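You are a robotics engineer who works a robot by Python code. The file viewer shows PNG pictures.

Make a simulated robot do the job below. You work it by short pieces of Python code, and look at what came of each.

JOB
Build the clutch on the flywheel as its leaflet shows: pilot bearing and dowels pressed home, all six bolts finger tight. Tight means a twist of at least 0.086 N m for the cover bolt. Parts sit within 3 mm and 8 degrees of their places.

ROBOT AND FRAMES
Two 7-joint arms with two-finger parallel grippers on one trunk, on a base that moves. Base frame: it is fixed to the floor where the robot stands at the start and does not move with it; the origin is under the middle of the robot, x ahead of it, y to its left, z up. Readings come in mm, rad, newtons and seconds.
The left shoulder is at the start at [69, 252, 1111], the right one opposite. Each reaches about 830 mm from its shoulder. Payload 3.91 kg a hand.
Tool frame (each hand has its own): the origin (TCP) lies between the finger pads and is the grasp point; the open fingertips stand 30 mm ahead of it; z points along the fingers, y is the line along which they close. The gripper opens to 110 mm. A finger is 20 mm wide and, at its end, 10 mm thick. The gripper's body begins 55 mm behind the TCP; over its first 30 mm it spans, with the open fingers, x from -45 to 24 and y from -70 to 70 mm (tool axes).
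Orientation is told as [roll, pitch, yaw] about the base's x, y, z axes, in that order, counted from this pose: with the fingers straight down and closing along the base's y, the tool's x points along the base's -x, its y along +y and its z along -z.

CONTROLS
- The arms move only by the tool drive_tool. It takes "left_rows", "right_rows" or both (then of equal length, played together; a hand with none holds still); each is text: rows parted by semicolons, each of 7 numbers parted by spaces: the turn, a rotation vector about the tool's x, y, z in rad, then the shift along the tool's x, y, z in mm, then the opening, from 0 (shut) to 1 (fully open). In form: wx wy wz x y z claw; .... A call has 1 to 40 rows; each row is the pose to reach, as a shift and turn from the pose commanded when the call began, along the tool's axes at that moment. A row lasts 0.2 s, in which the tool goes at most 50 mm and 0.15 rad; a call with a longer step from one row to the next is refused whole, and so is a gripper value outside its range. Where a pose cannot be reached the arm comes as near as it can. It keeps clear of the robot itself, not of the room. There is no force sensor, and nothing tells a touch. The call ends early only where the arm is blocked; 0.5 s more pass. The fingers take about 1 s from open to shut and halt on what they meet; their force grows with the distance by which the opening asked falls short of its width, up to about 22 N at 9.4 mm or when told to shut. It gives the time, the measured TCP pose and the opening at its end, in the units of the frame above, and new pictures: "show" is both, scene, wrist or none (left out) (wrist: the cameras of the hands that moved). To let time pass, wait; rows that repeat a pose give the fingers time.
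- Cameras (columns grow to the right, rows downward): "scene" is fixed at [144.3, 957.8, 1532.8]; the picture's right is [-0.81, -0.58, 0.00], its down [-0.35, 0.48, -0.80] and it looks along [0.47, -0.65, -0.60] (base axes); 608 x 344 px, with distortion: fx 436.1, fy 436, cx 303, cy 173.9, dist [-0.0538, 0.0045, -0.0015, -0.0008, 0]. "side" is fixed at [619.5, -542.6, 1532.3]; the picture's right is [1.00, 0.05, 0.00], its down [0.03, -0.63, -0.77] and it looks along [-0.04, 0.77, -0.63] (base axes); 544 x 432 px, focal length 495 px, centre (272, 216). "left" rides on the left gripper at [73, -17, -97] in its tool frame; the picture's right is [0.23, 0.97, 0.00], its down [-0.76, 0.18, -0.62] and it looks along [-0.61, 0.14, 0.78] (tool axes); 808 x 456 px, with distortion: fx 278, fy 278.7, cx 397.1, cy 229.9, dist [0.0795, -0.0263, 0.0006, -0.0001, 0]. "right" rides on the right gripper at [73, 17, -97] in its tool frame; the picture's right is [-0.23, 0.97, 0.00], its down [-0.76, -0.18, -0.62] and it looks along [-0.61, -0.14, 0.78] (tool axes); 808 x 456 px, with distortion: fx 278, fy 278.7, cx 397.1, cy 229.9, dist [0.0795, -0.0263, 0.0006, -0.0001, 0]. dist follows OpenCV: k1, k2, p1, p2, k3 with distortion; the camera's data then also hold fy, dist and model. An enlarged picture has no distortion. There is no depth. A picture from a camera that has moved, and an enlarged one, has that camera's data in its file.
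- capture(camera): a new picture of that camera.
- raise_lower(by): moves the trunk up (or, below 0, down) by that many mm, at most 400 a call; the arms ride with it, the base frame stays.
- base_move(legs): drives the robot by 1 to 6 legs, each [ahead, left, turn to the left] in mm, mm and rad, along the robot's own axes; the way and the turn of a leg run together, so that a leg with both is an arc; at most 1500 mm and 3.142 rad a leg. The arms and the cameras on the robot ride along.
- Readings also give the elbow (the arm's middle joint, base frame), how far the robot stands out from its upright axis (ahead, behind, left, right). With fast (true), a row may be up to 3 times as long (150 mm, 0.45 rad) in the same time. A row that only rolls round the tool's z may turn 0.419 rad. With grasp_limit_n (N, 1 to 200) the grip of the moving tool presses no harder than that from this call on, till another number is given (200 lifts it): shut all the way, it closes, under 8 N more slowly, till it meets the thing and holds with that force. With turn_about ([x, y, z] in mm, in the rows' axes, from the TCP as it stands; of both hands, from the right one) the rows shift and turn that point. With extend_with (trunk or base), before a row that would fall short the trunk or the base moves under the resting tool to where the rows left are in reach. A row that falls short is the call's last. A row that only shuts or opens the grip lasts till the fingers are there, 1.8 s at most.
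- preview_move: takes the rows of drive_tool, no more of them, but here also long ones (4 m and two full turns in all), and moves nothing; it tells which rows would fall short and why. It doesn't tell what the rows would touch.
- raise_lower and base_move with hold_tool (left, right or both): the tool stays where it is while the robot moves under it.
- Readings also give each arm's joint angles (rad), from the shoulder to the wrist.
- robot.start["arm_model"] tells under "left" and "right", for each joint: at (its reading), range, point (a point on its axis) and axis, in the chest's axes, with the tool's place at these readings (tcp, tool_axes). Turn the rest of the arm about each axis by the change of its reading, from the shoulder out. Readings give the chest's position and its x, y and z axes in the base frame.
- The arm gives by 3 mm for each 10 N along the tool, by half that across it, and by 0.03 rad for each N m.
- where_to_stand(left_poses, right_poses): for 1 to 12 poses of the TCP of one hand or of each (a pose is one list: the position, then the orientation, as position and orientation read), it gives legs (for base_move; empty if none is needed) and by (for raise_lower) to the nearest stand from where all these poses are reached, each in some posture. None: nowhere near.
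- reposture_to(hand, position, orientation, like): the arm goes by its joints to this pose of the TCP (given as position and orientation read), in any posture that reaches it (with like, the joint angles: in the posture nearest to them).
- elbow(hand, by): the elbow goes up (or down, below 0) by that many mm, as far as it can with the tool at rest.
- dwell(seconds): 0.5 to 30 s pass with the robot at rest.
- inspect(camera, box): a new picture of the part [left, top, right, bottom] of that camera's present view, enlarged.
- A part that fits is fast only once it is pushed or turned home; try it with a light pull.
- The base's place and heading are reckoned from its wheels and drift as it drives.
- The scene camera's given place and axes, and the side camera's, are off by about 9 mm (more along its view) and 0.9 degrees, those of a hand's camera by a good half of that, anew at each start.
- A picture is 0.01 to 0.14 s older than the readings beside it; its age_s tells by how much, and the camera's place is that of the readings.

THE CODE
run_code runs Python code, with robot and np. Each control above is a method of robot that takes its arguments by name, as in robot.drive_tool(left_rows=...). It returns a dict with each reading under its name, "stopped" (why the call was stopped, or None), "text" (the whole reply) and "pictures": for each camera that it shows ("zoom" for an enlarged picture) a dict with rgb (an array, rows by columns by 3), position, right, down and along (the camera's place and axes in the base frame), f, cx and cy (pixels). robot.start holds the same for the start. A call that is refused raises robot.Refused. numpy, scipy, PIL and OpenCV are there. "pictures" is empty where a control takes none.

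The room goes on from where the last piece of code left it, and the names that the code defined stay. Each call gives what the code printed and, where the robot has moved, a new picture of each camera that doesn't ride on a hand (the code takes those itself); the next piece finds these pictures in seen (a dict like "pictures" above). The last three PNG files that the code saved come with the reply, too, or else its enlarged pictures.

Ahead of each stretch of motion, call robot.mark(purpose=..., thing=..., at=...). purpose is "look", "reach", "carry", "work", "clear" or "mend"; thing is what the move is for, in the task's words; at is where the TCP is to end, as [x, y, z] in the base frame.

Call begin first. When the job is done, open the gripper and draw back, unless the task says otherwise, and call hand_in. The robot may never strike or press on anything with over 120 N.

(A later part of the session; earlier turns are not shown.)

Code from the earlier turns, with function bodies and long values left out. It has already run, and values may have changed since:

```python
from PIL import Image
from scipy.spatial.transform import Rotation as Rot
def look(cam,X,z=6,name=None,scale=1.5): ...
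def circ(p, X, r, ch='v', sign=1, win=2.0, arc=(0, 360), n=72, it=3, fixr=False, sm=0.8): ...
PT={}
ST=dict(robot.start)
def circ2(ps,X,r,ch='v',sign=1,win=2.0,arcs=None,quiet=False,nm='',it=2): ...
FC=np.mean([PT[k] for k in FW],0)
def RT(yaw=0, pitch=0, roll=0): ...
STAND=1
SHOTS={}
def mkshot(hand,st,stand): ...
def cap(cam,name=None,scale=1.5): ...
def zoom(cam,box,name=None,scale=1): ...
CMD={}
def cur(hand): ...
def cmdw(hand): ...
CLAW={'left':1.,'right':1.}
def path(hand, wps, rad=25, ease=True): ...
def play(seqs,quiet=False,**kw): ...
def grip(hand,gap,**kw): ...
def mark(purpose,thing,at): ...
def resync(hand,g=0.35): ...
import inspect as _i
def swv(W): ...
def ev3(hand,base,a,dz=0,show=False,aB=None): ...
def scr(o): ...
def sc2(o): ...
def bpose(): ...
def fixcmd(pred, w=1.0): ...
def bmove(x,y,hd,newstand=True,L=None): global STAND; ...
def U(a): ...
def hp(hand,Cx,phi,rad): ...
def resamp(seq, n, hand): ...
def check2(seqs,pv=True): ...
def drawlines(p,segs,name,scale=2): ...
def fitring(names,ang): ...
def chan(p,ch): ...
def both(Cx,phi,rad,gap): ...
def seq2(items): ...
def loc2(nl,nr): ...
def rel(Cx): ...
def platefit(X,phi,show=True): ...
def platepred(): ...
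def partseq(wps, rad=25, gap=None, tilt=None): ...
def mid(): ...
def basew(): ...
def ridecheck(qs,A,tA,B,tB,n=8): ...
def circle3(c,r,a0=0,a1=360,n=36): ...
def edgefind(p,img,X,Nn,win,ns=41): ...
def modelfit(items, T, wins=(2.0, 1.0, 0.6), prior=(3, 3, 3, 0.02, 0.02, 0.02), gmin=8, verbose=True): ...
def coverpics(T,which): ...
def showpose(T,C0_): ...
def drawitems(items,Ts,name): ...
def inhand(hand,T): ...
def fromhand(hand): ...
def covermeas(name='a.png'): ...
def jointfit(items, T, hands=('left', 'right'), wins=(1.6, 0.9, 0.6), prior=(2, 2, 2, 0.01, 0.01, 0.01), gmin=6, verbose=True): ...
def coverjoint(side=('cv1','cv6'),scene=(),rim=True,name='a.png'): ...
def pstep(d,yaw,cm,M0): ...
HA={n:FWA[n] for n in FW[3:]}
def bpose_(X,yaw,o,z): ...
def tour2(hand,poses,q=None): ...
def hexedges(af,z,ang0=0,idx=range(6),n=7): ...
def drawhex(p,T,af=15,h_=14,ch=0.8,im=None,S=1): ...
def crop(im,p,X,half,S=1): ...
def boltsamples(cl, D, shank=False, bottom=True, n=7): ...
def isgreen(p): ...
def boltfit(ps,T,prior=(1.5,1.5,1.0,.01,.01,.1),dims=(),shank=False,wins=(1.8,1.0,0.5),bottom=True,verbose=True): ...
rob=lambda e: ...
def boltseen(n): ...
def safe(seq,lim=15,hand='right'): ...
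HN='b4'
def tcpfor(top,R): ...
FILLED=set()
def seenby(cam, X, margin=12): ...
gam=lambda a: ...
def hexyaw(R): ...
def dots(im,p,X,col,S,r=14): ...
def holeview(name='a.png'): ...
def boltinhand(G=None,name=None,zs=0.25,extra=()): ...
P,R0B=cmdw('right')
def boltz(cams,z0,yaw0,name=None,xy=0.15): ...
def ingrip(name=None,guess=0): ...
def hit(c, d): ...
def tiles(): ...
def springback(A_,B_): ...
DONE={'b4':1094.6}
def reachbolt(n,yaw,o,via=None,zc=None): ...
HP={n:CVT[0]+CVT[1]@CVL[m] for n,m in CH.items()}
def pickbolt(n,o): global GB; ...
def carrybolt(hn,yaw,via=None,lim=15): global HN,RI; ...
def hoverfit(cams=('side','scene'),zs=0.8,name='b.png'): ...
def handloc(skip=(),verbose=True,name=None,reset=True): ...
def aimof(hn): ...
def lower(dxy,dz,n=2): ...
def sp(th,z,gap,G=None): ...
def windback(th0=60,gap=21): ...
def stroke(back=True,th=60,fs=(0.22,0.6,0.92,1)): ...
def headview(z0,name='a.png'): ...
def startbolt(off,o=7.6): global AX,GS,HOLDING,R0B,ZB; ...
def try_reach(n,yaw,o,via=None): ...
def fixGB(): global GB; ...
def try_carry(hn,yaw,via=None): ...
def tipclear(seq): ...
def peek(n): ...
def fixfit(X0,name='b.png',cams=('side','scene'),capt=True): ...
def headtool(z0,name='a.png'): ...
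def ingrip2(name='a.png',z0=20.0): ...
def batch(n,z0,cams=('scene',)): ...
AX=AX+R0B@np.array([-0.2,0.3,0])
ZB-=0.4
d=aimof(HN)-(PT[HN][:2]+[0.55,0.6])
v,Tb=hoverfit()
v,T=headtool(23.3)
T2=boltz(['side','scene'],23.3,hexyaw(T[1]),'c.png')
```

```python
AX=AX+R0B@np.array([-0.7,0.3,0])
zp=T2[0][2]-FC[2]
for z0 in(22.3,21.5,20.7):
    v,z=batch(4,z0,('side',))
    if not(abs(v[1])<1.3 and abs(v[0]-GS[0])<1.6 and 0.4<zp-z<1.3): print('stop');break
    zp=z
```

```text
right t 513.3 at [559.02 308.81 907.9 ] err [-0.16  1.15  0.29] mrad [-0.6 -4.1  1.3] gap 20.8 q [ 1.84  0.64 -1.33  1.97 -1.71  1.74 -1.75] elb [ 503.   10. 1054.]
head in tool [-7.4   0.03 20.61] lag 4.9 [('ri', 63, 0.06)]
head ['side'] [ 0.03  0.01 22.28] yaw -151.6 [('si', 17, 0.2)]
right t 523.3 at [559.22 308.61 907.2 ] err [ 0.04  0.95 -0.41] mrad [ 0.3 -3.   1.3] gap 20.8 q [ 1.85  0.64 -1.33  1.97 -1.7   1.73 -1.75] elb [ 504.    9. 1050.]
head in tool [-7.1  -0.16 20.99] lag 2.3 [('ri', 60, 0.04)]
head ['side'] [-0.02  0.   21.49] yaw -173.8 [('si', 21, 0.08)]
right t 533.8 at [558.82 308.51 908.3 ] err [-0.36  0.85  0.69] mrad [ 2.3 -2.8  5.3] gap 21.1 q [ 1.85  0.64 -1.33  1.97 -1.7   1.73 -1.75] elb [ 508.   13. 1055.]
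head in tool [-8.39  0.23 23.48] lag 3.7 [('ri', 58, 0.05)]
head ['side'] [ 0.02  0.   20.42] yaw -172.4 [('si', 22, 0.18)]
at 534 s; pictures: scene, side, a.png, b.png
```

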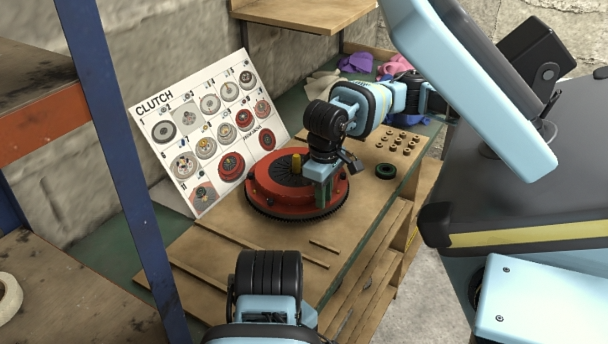

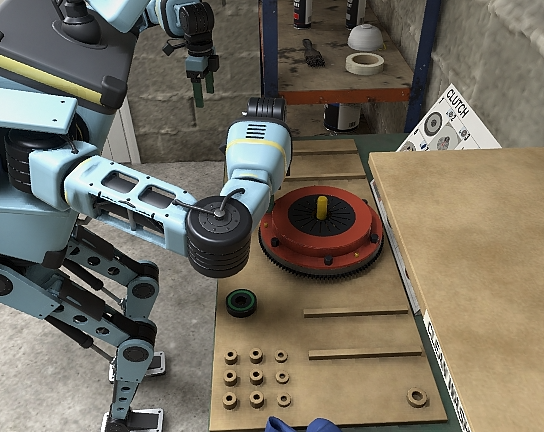

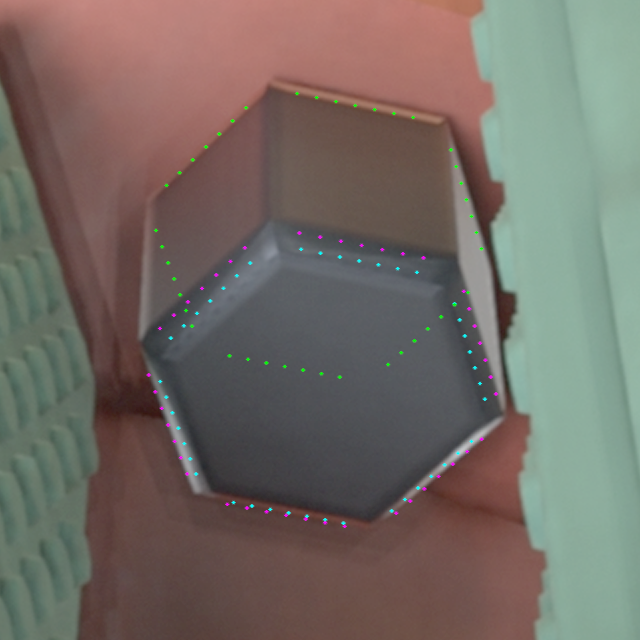

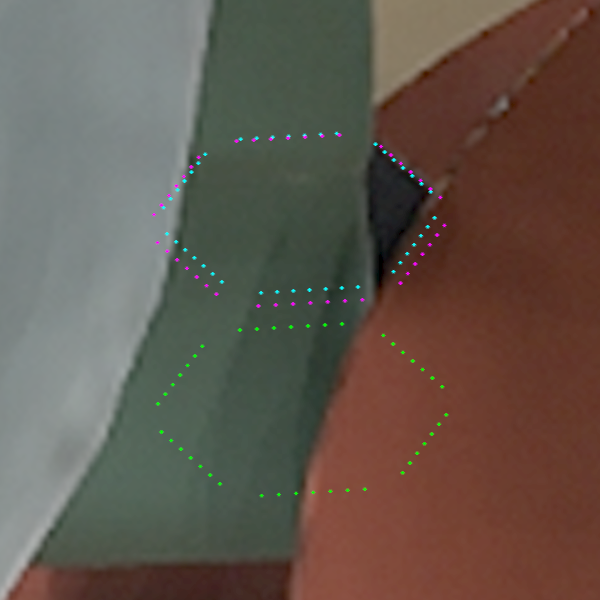

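```python
ZB-=0.4
play({'right':stroke()*4},fast=True)
play({'right':stroke(back=False)},fast=True)
a,v=ingrip2('b.png')
if abs(a)<8 and 13.2<ST['right_finger_gap']<14.3:
    play({'right':windback()+stroke(back=False,th=30,fs=(0.3,0.7,1))},fast=True)
    a,v=ingrip2('a.png',19.8)
```

```text
right t 543.8 at [558.72 308.01 907.6 ] err [-0.46  0.35  0.39] mrad [ 2.3 -2.8  3.3] gap 21.1 q [ 1.85  0.64 -1.34  1.97 -1.7   1.73 -1.75] elb [ 508.   13. 1055.]
right t 545.4 at [562.62 314.01 906.9 ] err [ 0.27 -0.56  0.19] mrad [0.  0.  0.5] gap 13.6 q [ 1.82  0.61 -1.31  1.95 -1.73  1.75 -0.71] elb [ 509.   20. 1045.]
lag 2.1 deg in tool [-8.06 -0.09 23.64] ('ri', 40, 0.03) gap 13.6
right t 548.0 at [558.82 311.81 908.9 ] err [-1.02  0.27  2.19] mrad [-1.1  4.9  1.9] gap 14.7 q [ 1.84  0.62 -1.33  1.96 -1.7   1.74 -1.23] elb [ 507.   13. 1052.]
lag 12.6 deg in tool [-9.22 -0.08 24.46] ('ri', 47, 0.07) gap 14.7
at 548 s; pictures: scene, side, b.png, a.png
```

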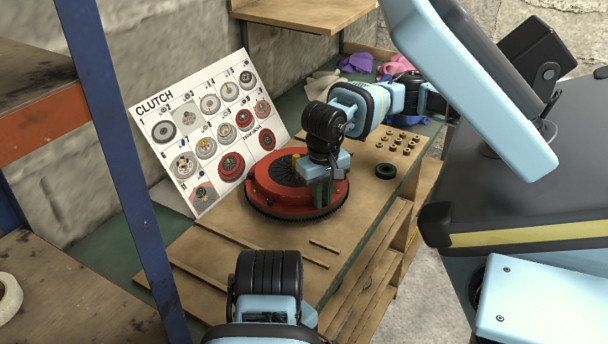

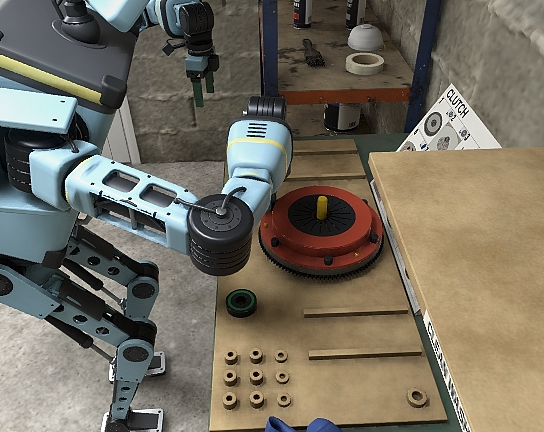

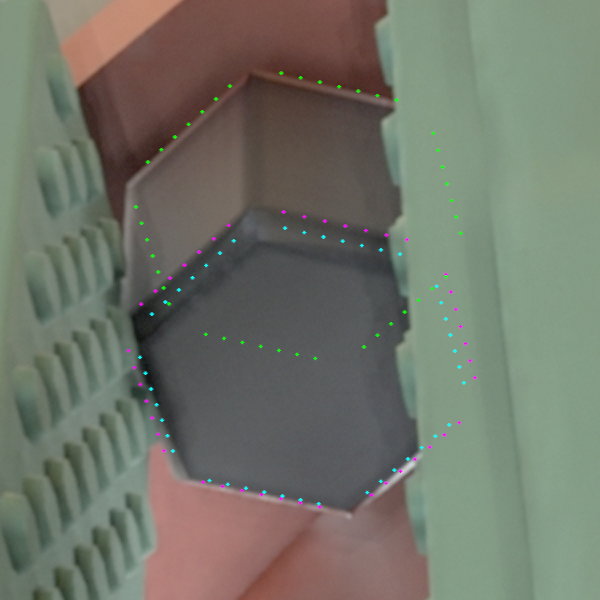

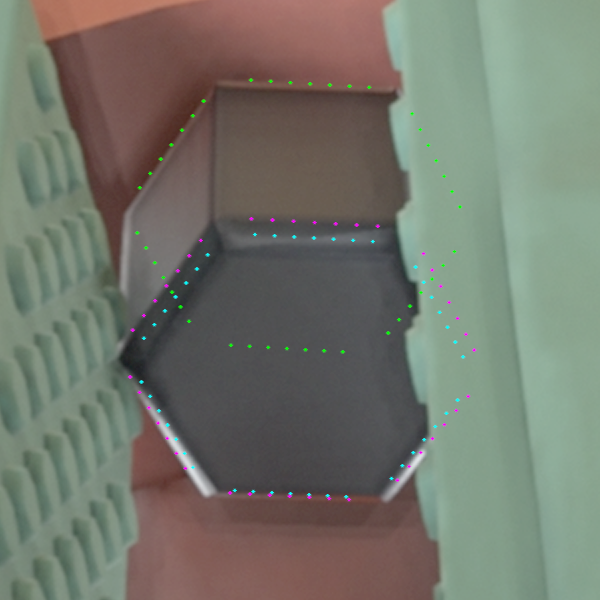

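```python
A_=tiles()
mark('clear','cover bolt',cmdw('right')[0]+[0,0,28])
grip('right',24)
B_=tiles()
GB=np.array([-8.2,0.0,23])
x=springback(A_,B_)
DONE['b0']=1095
cap('scene');cap('side')
p=zoom('scene',[120,40,300,225]); Image.fromarray(p['rgb']).resize((p['rgb'].shape[1]*2,p['rgb'].shape[0]*2),Image.LANCZOS).save('a.png')
p=zoom('scene',[175,170,235,225]); Image.fromarray(p['rgb']).resize((p['rgb'].shape[1]*2,p['rgb'].shape[0]*2),Image.LANCZOS).save('b.png')
ps=[look(c,PT['rel']-[0,0,8],6) for c in('side','scene')]
Image.fromarray(gam(np.hstack([crop(np.array(Image.fromarray(p['rgb']).resize((p['rgb'].shape[1]*3,p['rgb'].shape[0]*3),Image.LANCZOS)),p,PT['rel']-[0,0,8],320,3) for p in ps]))).save('c.png')
```

```text
right t 548.6 at [561.32 312.21 908.5 ] err [1.48 0.67 1.79] mrad [ 3.6 -1.7 -0.1] gap 23.8 q [ 1.84  0.63 -1.33  1.96 -1.71  1.73 -1.23] elb [ 507.   16. 1054.]
spring-back in tool: mm [-1.64  0.38 -0.03] mrad [-7.1 -1.2 12.3] n 12 mad px 0.03 -> force [-11.    2.5] twist on bolt 0.432 N m
at 549 s; pictures: scene, side, a.png, b.png, c.png
```

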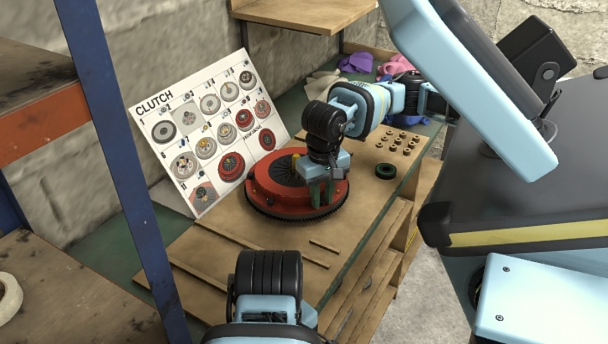

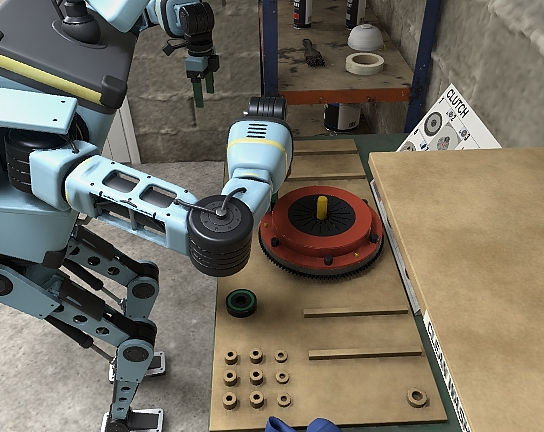

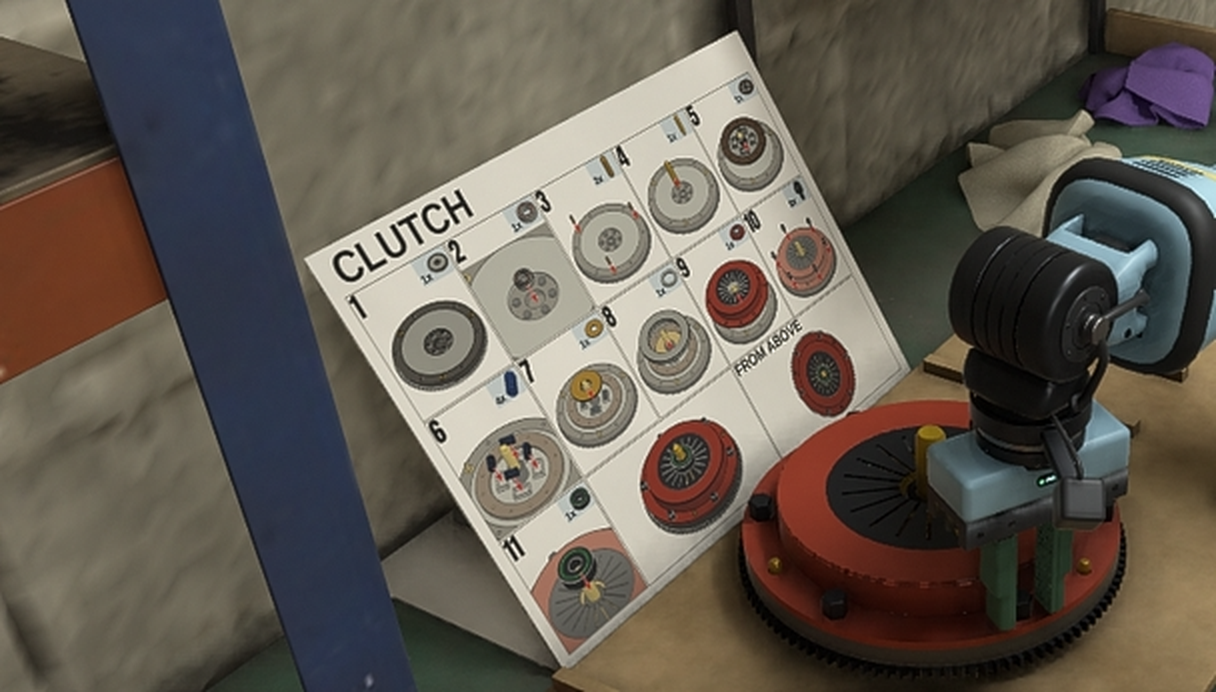

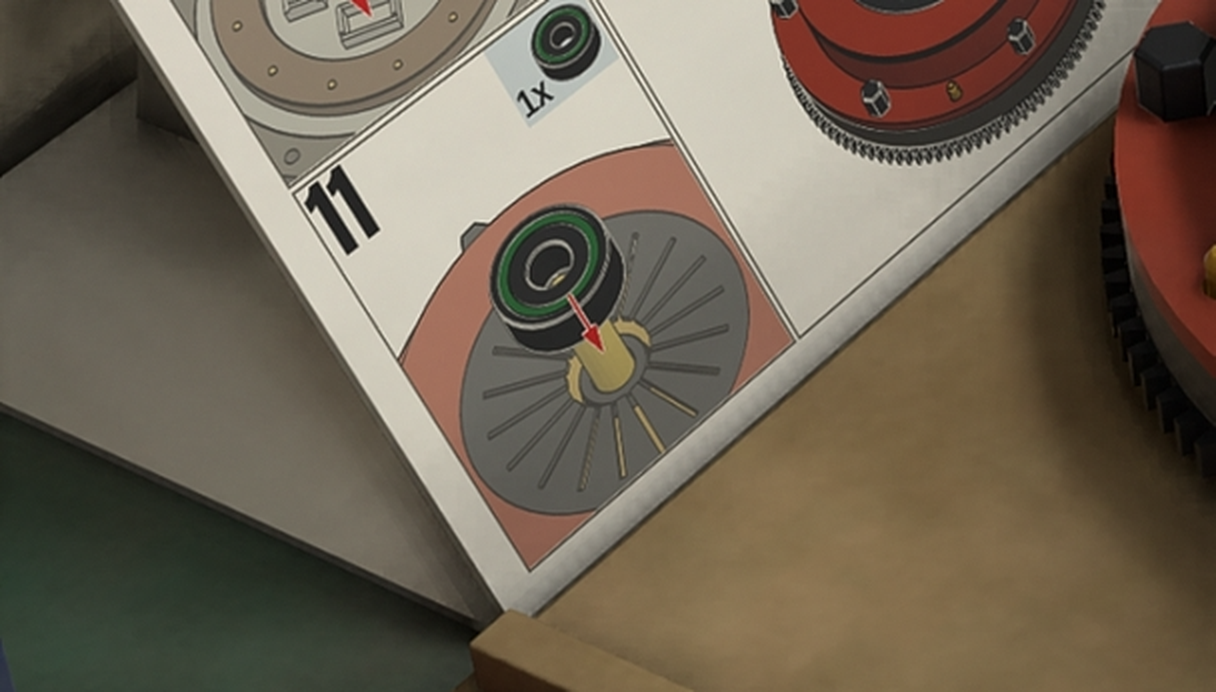

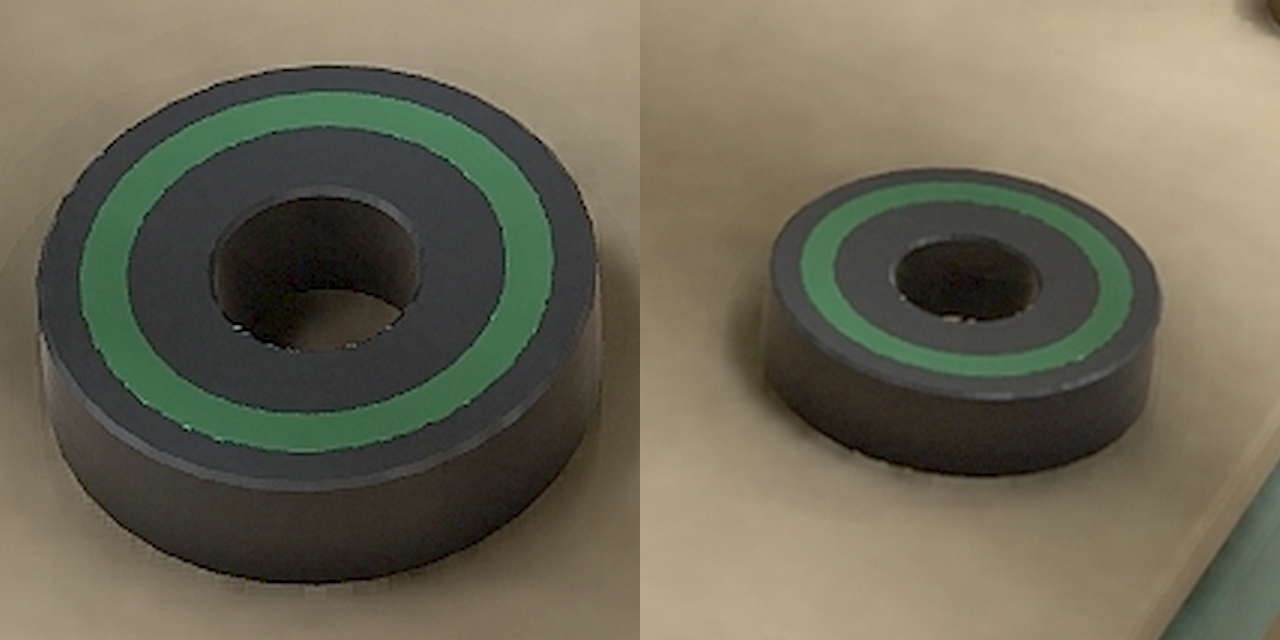

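```python
resync('right',0.0); P0,R0=cmdw('right'); Rg=RT(-70)
w=Rot.from_matrix(R0.T@Rg).as_rotvec(); Rm=lambda f:R0@Rot.from_rotvec(w*f).as_matrix()
up=P0+np.r_[U(HA['b0'])[:2]*2,28]
Pg=np.r_[PT['rel'][:2],847.2+18.3]
wps=[(up,R0,24,16),(np.array([535,165,935.]),Rm(0.6),60,42),(Pg+[0,3,42],Rg,76,36),(Pg,Rg,74,16)]
seq=path('right',wps,rad=20,wmax=0.14); safe(seq)
for s in seq: print(s[0].round(0),round(s[2]*110),end='; ')
mark('reach','release bearing',Pg)
play({'right':seq})
cap('right'); p=look('right',PT['rel'],2.2)
im=p['rgb'].copy(); dots(im,p,circle3(PT['rel'],24.25,n=60)[0],(255,255,0),1); Image.fromarray(gam(im)).save('a.png')
```

```text
rows 12 clear of shelf 141 post 333 joint margin 0.25 err 0 q [ 1.83  1.43 -1.5   2.24 -1.71  1.46 -0.91] elbow [ 333. -177. 1094.] 
[560. 312. 916.] 24; [559. 311. 931.] 24; [554. 284. 936.] 31; [547. 243. 935.] 41; [541. 202. 935.] 51; [535. 163. 933.] 60; [530. 129. 925.] 66; [525.  95. 915.] 72; [522.  70. 904.] 76; [521.  66. 889.] 75; [521.  65. 873.] 74; [521.  65. 866.] 74; right t 551.5 at [521.48  64.62 864.5 ] err [ 0.12 -0.08 -1.  ] mrad [-2.6  1.2 -0.5] gap 74.8 q [ 1.58  1.41 -1.24  2.23 -1.72  1.5  -0.92] elb [ 334. -173. 1081.]
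at 552 s; pictures: scene, side, a.png
```

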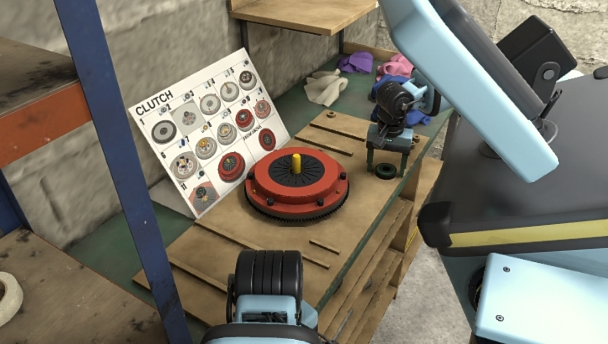

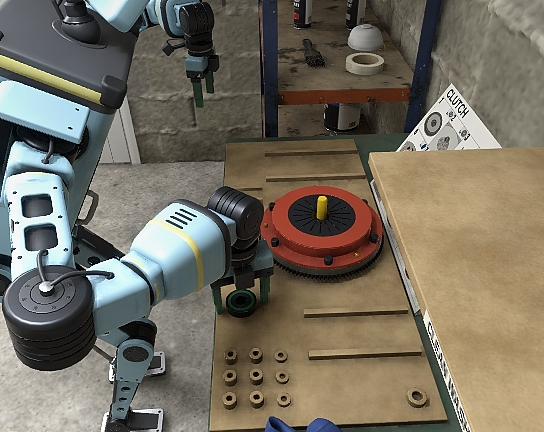

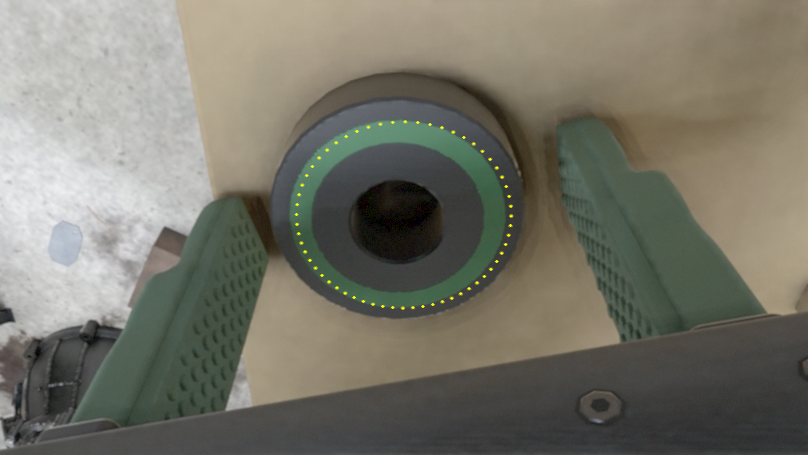

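```python
P,R=cmdw('right'); P=P+R@[0,-1.3,0]
play({'right':[(P,R,62/110),(P,R,0)]})
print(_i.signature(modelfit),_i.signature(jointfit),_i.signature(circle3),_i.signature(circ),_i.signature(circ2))
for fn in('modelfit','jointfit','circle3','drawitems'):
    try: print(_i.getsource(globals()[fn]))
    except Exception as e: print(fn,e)
cap('right'); p=look('right',PT['rel'],2.2)
im=p['rgb'].copy(); dots(im,p,circle3(PT['rel'],24.25,n=60)[0],(255,255,0),1); Image.fromarray(gam(im)).save('a.png')
```

```text
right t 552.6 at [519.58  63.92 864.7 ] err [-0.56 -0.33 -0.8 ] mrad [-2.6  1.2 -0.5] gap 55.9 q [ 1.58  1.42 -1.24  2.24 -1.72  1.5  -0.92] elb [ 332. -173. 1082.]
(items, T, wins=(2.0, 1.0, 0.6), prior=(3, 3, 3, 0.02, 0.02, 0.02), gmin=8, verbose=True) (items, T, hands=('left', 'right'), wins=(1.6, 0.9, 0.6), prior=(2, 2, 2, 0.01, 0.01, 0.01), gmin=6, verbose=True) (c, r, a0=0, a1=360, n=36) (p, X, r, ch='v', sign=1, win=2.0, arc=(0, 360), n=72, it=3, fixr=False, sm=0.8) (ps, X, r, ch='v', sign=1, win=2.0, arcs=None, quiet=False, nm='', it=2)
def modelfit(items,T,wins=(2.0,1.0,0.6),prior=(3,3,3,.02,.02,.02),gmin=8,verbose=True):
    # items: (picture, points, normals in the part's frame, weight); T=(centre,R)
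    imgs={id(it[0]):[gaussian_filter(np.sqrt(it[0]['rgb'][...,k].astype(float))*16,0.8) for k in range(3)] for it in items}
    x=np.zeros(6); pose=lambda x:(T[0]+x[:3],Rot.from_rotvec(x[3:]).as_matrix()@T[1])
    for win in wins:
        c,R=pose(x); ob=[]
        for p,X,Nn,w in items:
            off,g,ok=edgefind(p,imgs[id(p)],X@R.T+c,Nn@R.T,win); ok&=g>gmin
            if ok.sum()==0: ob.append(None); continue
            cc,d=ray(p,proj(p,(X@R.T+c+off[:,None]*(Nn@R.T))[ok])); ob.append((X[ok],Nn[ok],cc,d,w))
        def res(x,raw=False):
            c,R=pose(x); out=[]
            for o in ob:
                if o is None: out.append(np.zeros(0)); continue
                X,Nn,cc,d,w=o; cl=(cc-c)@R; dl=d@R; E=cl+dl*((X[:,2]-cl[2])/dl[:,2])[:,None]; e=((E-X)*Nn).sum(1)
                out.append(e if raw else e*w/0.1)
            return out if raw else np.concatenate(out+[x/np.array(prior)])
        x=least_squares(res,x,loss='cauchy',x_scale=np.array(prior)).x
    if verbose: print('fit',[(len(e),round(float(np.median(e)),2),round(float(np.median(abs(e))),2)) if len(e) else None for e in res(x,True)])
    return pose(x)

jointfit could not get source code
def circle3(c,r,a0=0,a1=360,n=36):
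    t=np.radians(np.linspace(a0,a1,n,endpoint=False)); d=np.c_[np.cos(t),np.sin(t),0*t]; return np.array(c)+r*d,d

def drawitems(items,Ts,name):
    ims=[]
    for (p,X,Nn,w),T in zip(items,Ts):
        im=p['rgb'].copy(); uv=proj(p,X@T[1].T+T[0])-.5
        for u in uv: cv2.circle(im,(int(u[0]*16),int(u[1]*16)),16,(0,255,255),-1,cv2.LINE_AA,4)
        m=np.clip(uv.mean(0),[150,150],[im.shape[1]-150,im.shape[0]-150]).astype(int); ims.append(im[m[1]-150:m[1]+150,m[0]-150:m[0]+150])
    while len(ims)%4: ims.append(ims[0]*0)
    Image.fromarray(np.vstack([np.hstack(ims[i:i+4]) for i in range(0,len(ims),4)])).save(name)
at 553 s; pictures: scene, side, a.png
```

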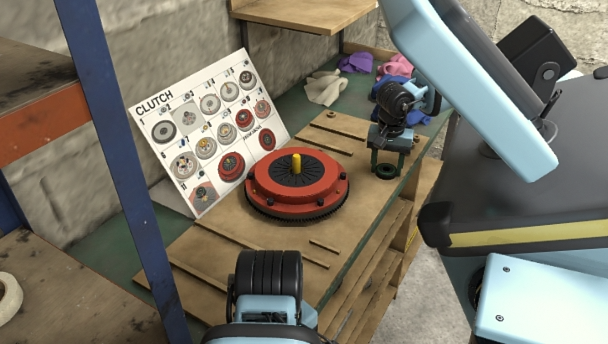

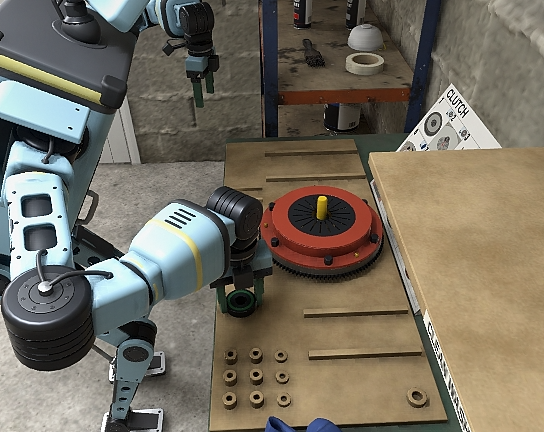

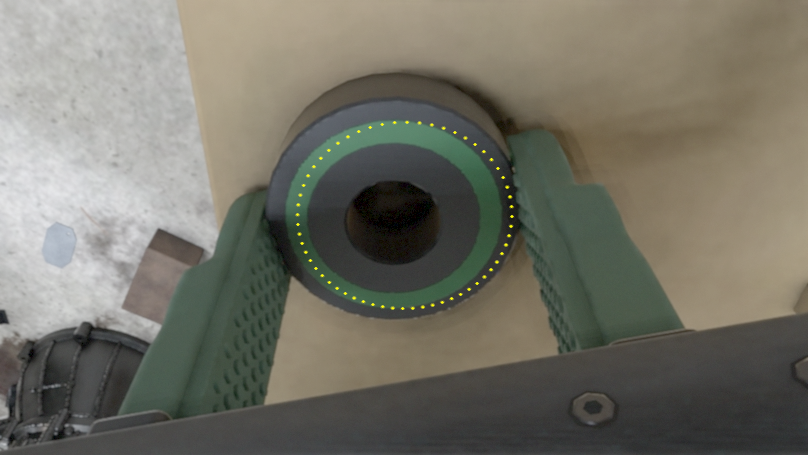

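```python
def ringfit(X0,cams,name=None,capt=True,prior=(2,2,1.5,.01,.01,.001),wins=(2.2,1.1,0.6)):
    items=[];ps=[]
    for c in cams:
        if capt: cap(c)
        p=look(c,X0,2.2 if c=='right' else 6); ps.append(p)
        for r in(24.25,19.3): items.append((p,*circle3([0,0,0],r,n=60),1.0))
    T=modelfit(items,(np.array(X0,float),np.eye(3)),wins=wins,prior=prior)
    if name:
        ims=[]
        for p in ps:
            S=2 if p['cam']=='right' else 3
            im=np.array(Image.fromarray(p['rgb']).resize((p['rgb'].shape[1]*S,p['rgb'].shape[0]*S),Image.LANCZOS))
            for r in(24.25,19.3,10.45): dots(im,p,circle3([0,0,0],r,n=40)[0]@T[1].T+T[0],(255,255,0),S)
            dots(im,p,circle3([0,0,-15.6],28.75,n=60)[0]@T[1].T+T[0],(0,255,255),S)
            for z in(35,50,65,72.6): dots(im,p,circle3(FC+[0,0,z],10,n=30)[0],(255,0,255),S)
            ims.append(crop(im,p,T[0]-[0,0,14 if S==3 else 0],310,S))
        Image.fromarray(gam(np.hstack(ims))).save(name)
    return T
P,R=cur('right')
T=ringfit(P+R@[0,0,18],['right'],'a.png',prior=(2,2,1.0,.003,.003,.001)); GR=R.T@(T[0]-P); print('in tool',GR)
assert np.linalg.norm(GR[:2])<3
resync('right',0.3); P0,R0=cmdw('right'); RI=RT(-70)
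Ph=FC+[0,0,74.6+6+15.6]-RI@GR
wps=[(P0+[0,0,24],R0,None,16),(np.array([585,148,962.]),RI,None,40),(Ph+[-10,-13,7],RI,None,30),(Ph,RI,None,12)]
seq=path('right',wps,rad=18); safe(seq)
for s in seq: print(s[0].round(0),round(np.linalg.norm((s[0]-FC)[:2])),round(s[0][2]-GR[2]-15.6-FC[2]),end='; ')
mark('carry','release bearing',Ph-[0,0,48]); FILLED.add('rel')
play({'right':seq})
P,R=cur('right')
Tf=ringfit(P+R@GR,['side','scene'],'b.png',prior=(3,3,3,.01,.01,.001),wins=(3,2,1.1,0.6)); print('off axis',Tf[0]-FC,Rot.from_matrix(Tf[1]).as_rotvec().round(3))
```

```text
fit [(60, -0.06, 0.06), (60, 0.14, 0.14)]
in tool [ 1.29  0.09 16.23]
rows 12 clear of shelf 77 post 371 joint margin 0.24 err 0 q [ 2.16  0.67 -1.53  1.57 -1.5   1.67 -0.82] elbow [ 506.    0. 1136.] 
[519.  64. 872.] 248 -25; [521.  66. 888.] 246 -9; [537.  87. 908.] 220 11; [556. 111. 930.] 188 33; [576. 136. 951.] 157 54; [594. 159. 965.] 128 68; [611. 181. 970.] 99 73; [629. 203. 975.] 71 78; [646. 225. 980.] 43 83; [662. 244. 983.] 19 86; [669. 254. 980.] 6 83; [673. 259. 978.] 1 81; right t 555.5 at [673.81 258.69 975.5 ] err [ 1.23  0.18 -2.02] mrad [-0.3  0.9 -0.5] gap 55.9 q [ 2.02  0.65 -1.31  1.57 -1.62  1.79 -0.83] elb [ 508.    8. 1100.]
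fit [(55, 0.02, 0.08), (60, 0.21, 0.22), (58, 0.07, 0.12), (58, 0.13, 0.14)]
off axis [ 0.27 -0.02 94.96] [ 0.   -0.01 -0.  ]
at 555 s; pictures: scene, side, a.png, b.png
```

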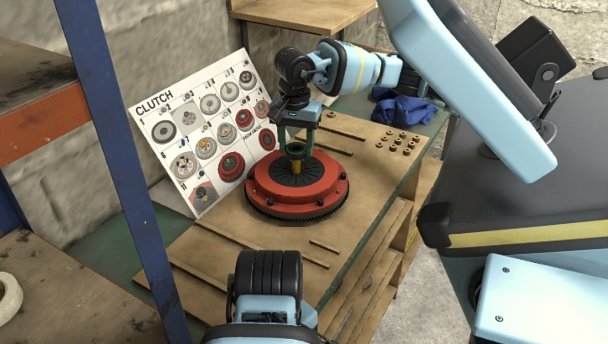

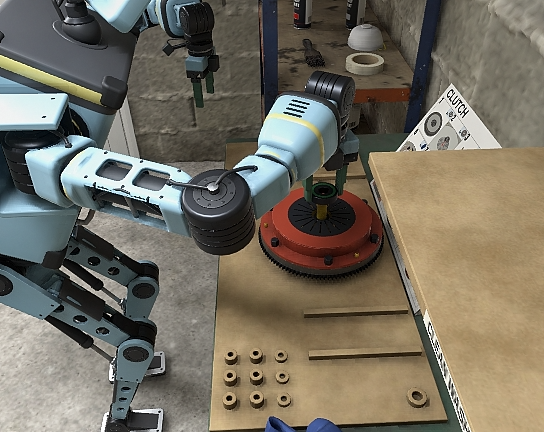

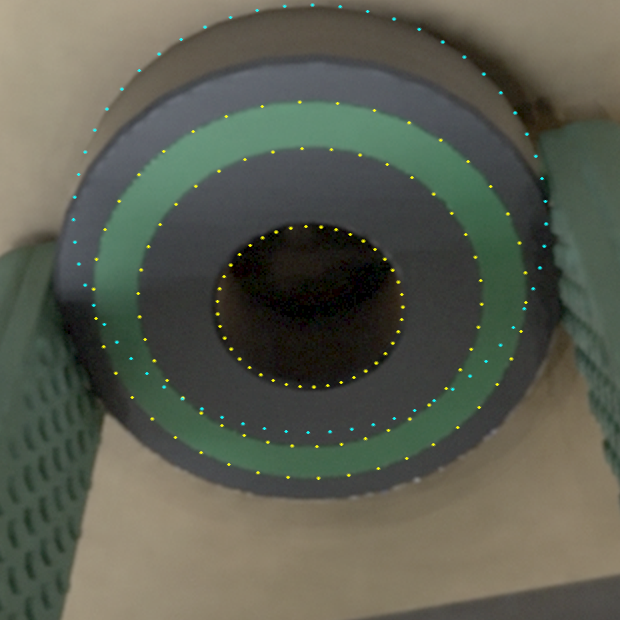

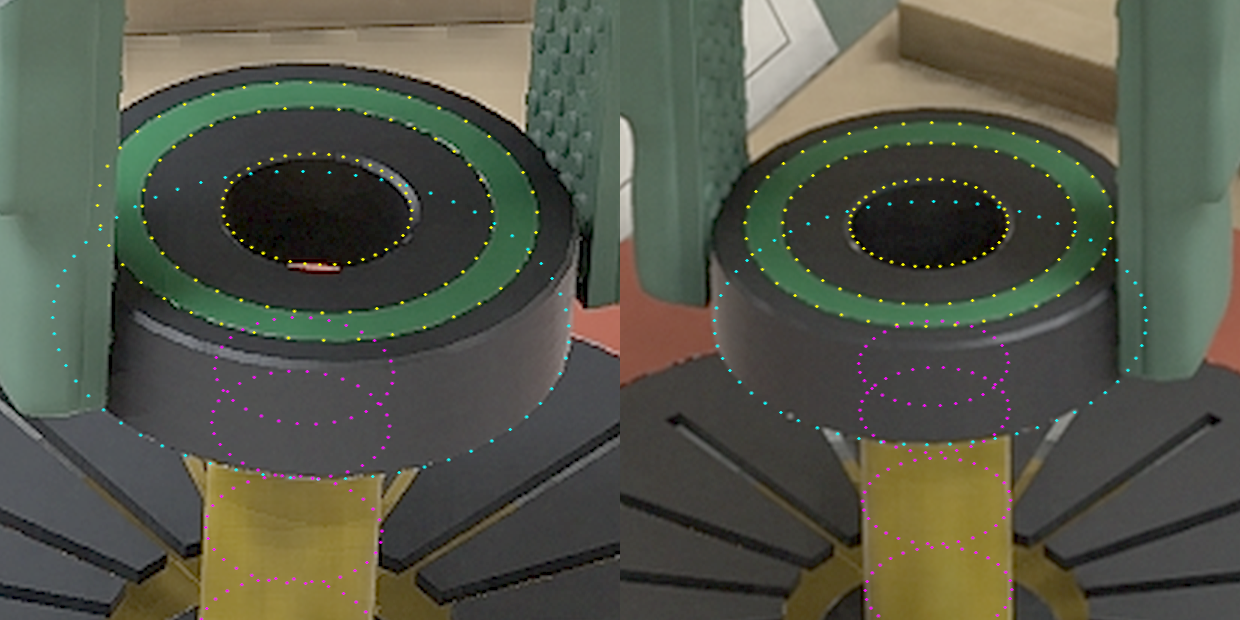

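```python
P,R=cmdw('right'); d=np.array([-0.2,0,0])
play({'right':[(P+d+[0,0,-z],R,0) for z in(3,7,11)]})
Tf=ringfit(FC+[0,0,94.96-11],['side','scene'],'b.png',prior=(3,3,3,.01,.01,.001),wins=(3,2,1.1,0.6)); print('off axis',Tf[0]-FC,Rot.from_matrix(Tf[1]).as_rotvec().round(3))
```

```text
right t 556.4 at [673.01 258.29 966.9 ] err [ 0.63 -0.22  0.38] mrad [-0.7  1.9 -1.5] gap 55.9 q [ 2.    0.65 -1.32  1.57 -1.63  1.78 -0.82] elb [ 511.    8. 1097.]
fit [(54, 0.03, 0.07), (59, 0.12, 0.12), (59, 0.05, 0.11), (56, 0.15, 0.17)]
off axis [ 0.15  0.2  85.73] [ 0.01 -0.01 -0.  ]
at 556 s; pictures: scene, side, b.png
```

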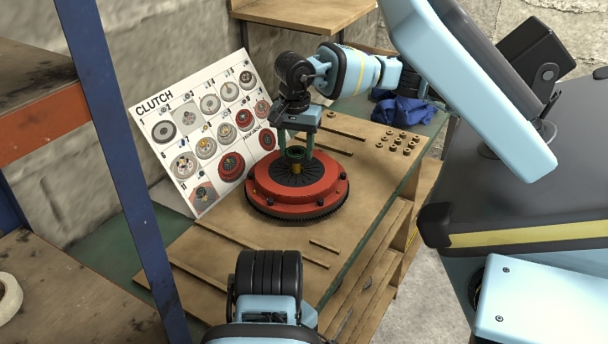

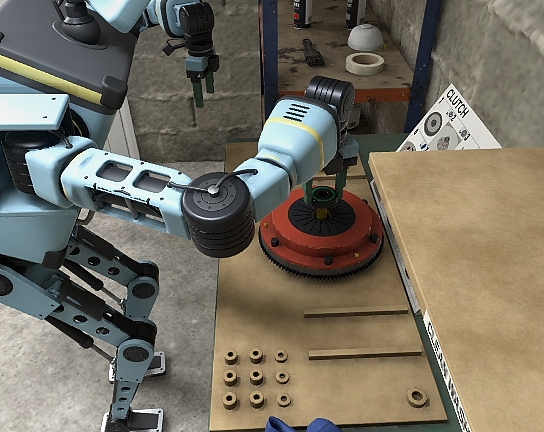

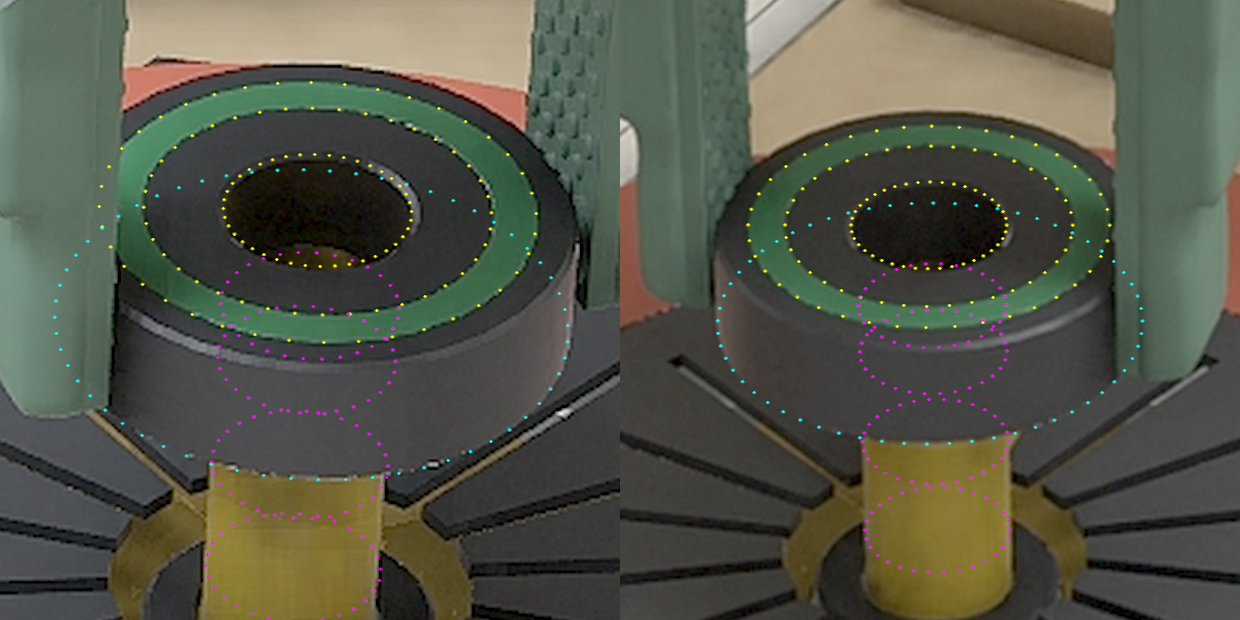

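```python
P,R=cmdw('right')
play({'right':[(P+[0,0,-z],R,0) for z in(7,17,27,34,38)]})
Tf=ringfit(FC+[0,0,48.6],['side','scene'],'b.png',prior=(3,3,3,.01,.01,.001),wins=(3,2,1.1,0.6)); print('off axis',Tf[0]-FC,Rot.from_matrix(Tf[1]).as_rotvec().round(3))
```

```text
right t 557.6 at [672.71 258.79 930.8 ] err [0.33 0.28 2.28] mrad [1.5 1.6 0.5] gap 55.9 q [ 1.94  0.66 -1.34  1.58 -1.68  1.72 -0.83] elb [ 507.    5. 1080.]
fit [(45, 0.05, 0.09), (49, 0.12, 0.16), (49, 0.02, 0.16), (47, 0.09, 0.11)]
off axis [ 0.33 -0.15 49.48] [ 0.01 -0.01 -0.  ]
at 558 s; pictures: scene, side, b.png
```

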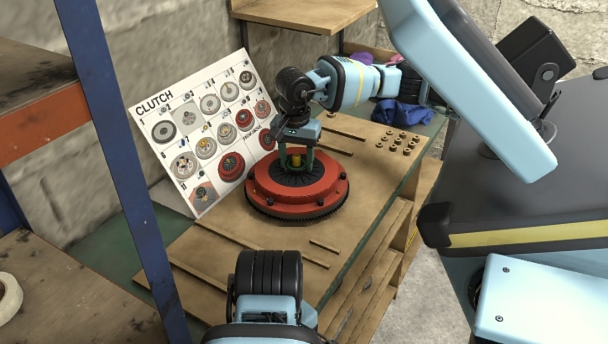

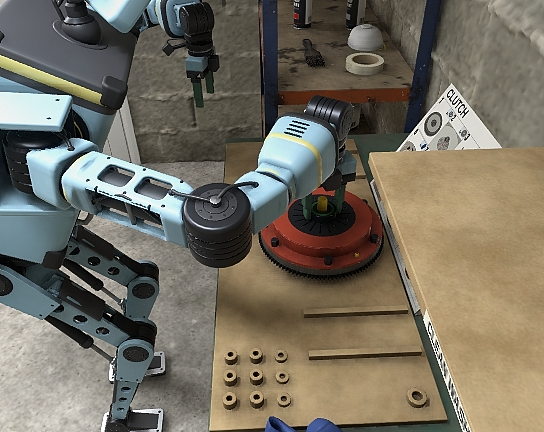

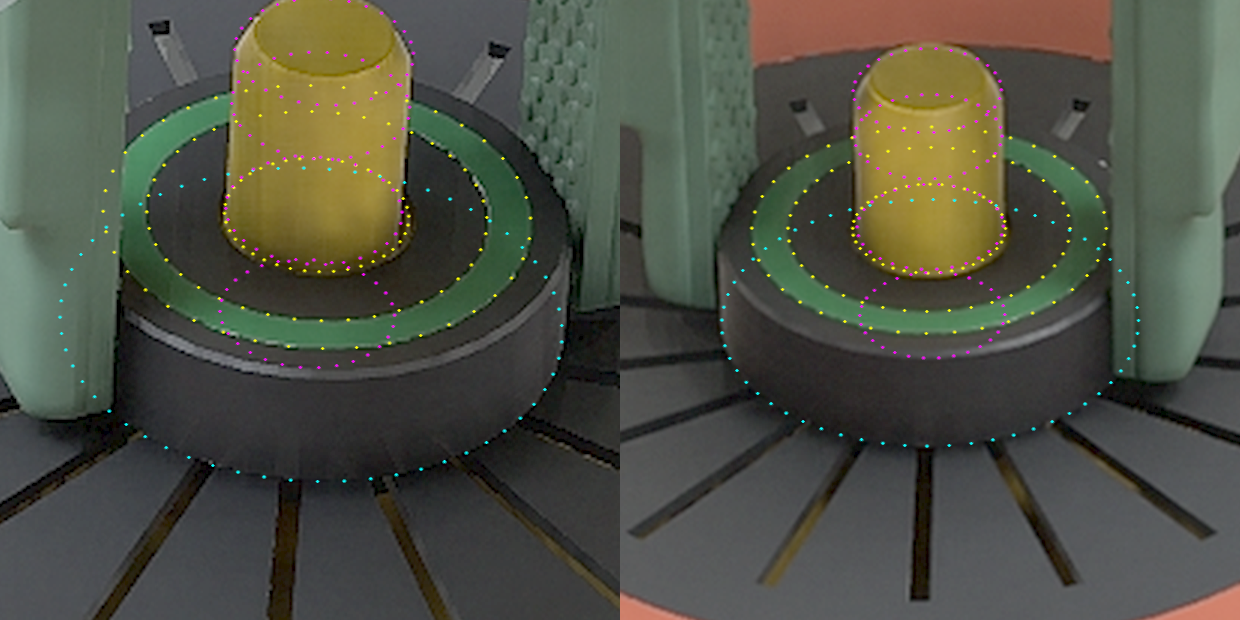

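```python
P,R=cmdw('right')
Pe=np.array([545.,70.,1030.])
wps=[(P+[0,0,62],R,84,24),(Pe,R,90,42)]
seq=[(P+[0,0,1.5],R,76/110)]
old=CMD['right'],CLAW['right']
mark('clear','release bearing',Pe)
s2=path('right',wps,rad=22)
s2=[(a,b,max(c,76/110)) for a,b,c in s2]
seq=seq+s2; safe(seq)
for s in seq: print(s[0].round(0),round(s[2]*110),end='; ')
play({'right':seq})
Tf=ringfit(FC+[0,0,49],['side','scene'],'b.png',prior=(3,3,3,.01,.01,.001),wins=(3,2,1.1,0.6)); print('off axis',Tf[0]-FC,Rot.from_matrix(Tf[1]).as_rotvec().round(3))
ims=[]
for c in('side','scene'):
    p=look(c,FC+[0,0,15],3.2); ims.append(np.array(Image.fromarray(p['rgb']).resize((int(p['rgb'].shape[1]*760/p['rgb'].shape[0]),760),Image.LANCZOS)))
    Image.fromarray(gam(ims[-1])).save('a.png' if c=='side' else 'c.png')
```

```text
rows 11 clear of shelf 77 post 371 joint margin 0.23 err 0 q [ 2.46  1.33 -1.64  2.11 -1.33  1.78 -0.93] elbow [ 356. -164. 1149.] 
[672. 259. 930.] 76; [672. 259. 938.] 76; [672. 259. 957.] 76; [672. 259. 977.] 76; [665. 248. 992.] 84; [644. 217. 999.] 85; [ 622.  184. 1006.] 86; [ 600.  151. 1013.] 87; [ 578.  119. 1020.] 88; [ 556.   86. 1027.] 89; [ 545.   70. 1030.] 90; right t 560.4 at [ 543.78   70.81 1031.1 ] err [-1.22  0.81  1.1 ] mrad [-2.2  0.3  0.5] gap 89.6 q [ 2.08  1.31 -1.21  2.11 -1.38  1.88 -0.91] elb [ 370. -156. 1122.]
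fit [(52, 0.04, 0.08), (50, 0.2, 0.2), (51, 0.03, 0.07), (49, 0.12, 0.12)]
off axis [ 0.24 -0.22 48.66] [-0.   -0.01  0.  ]
at 560 s; pictures: scene, side, b.png, a.png, c.png
```

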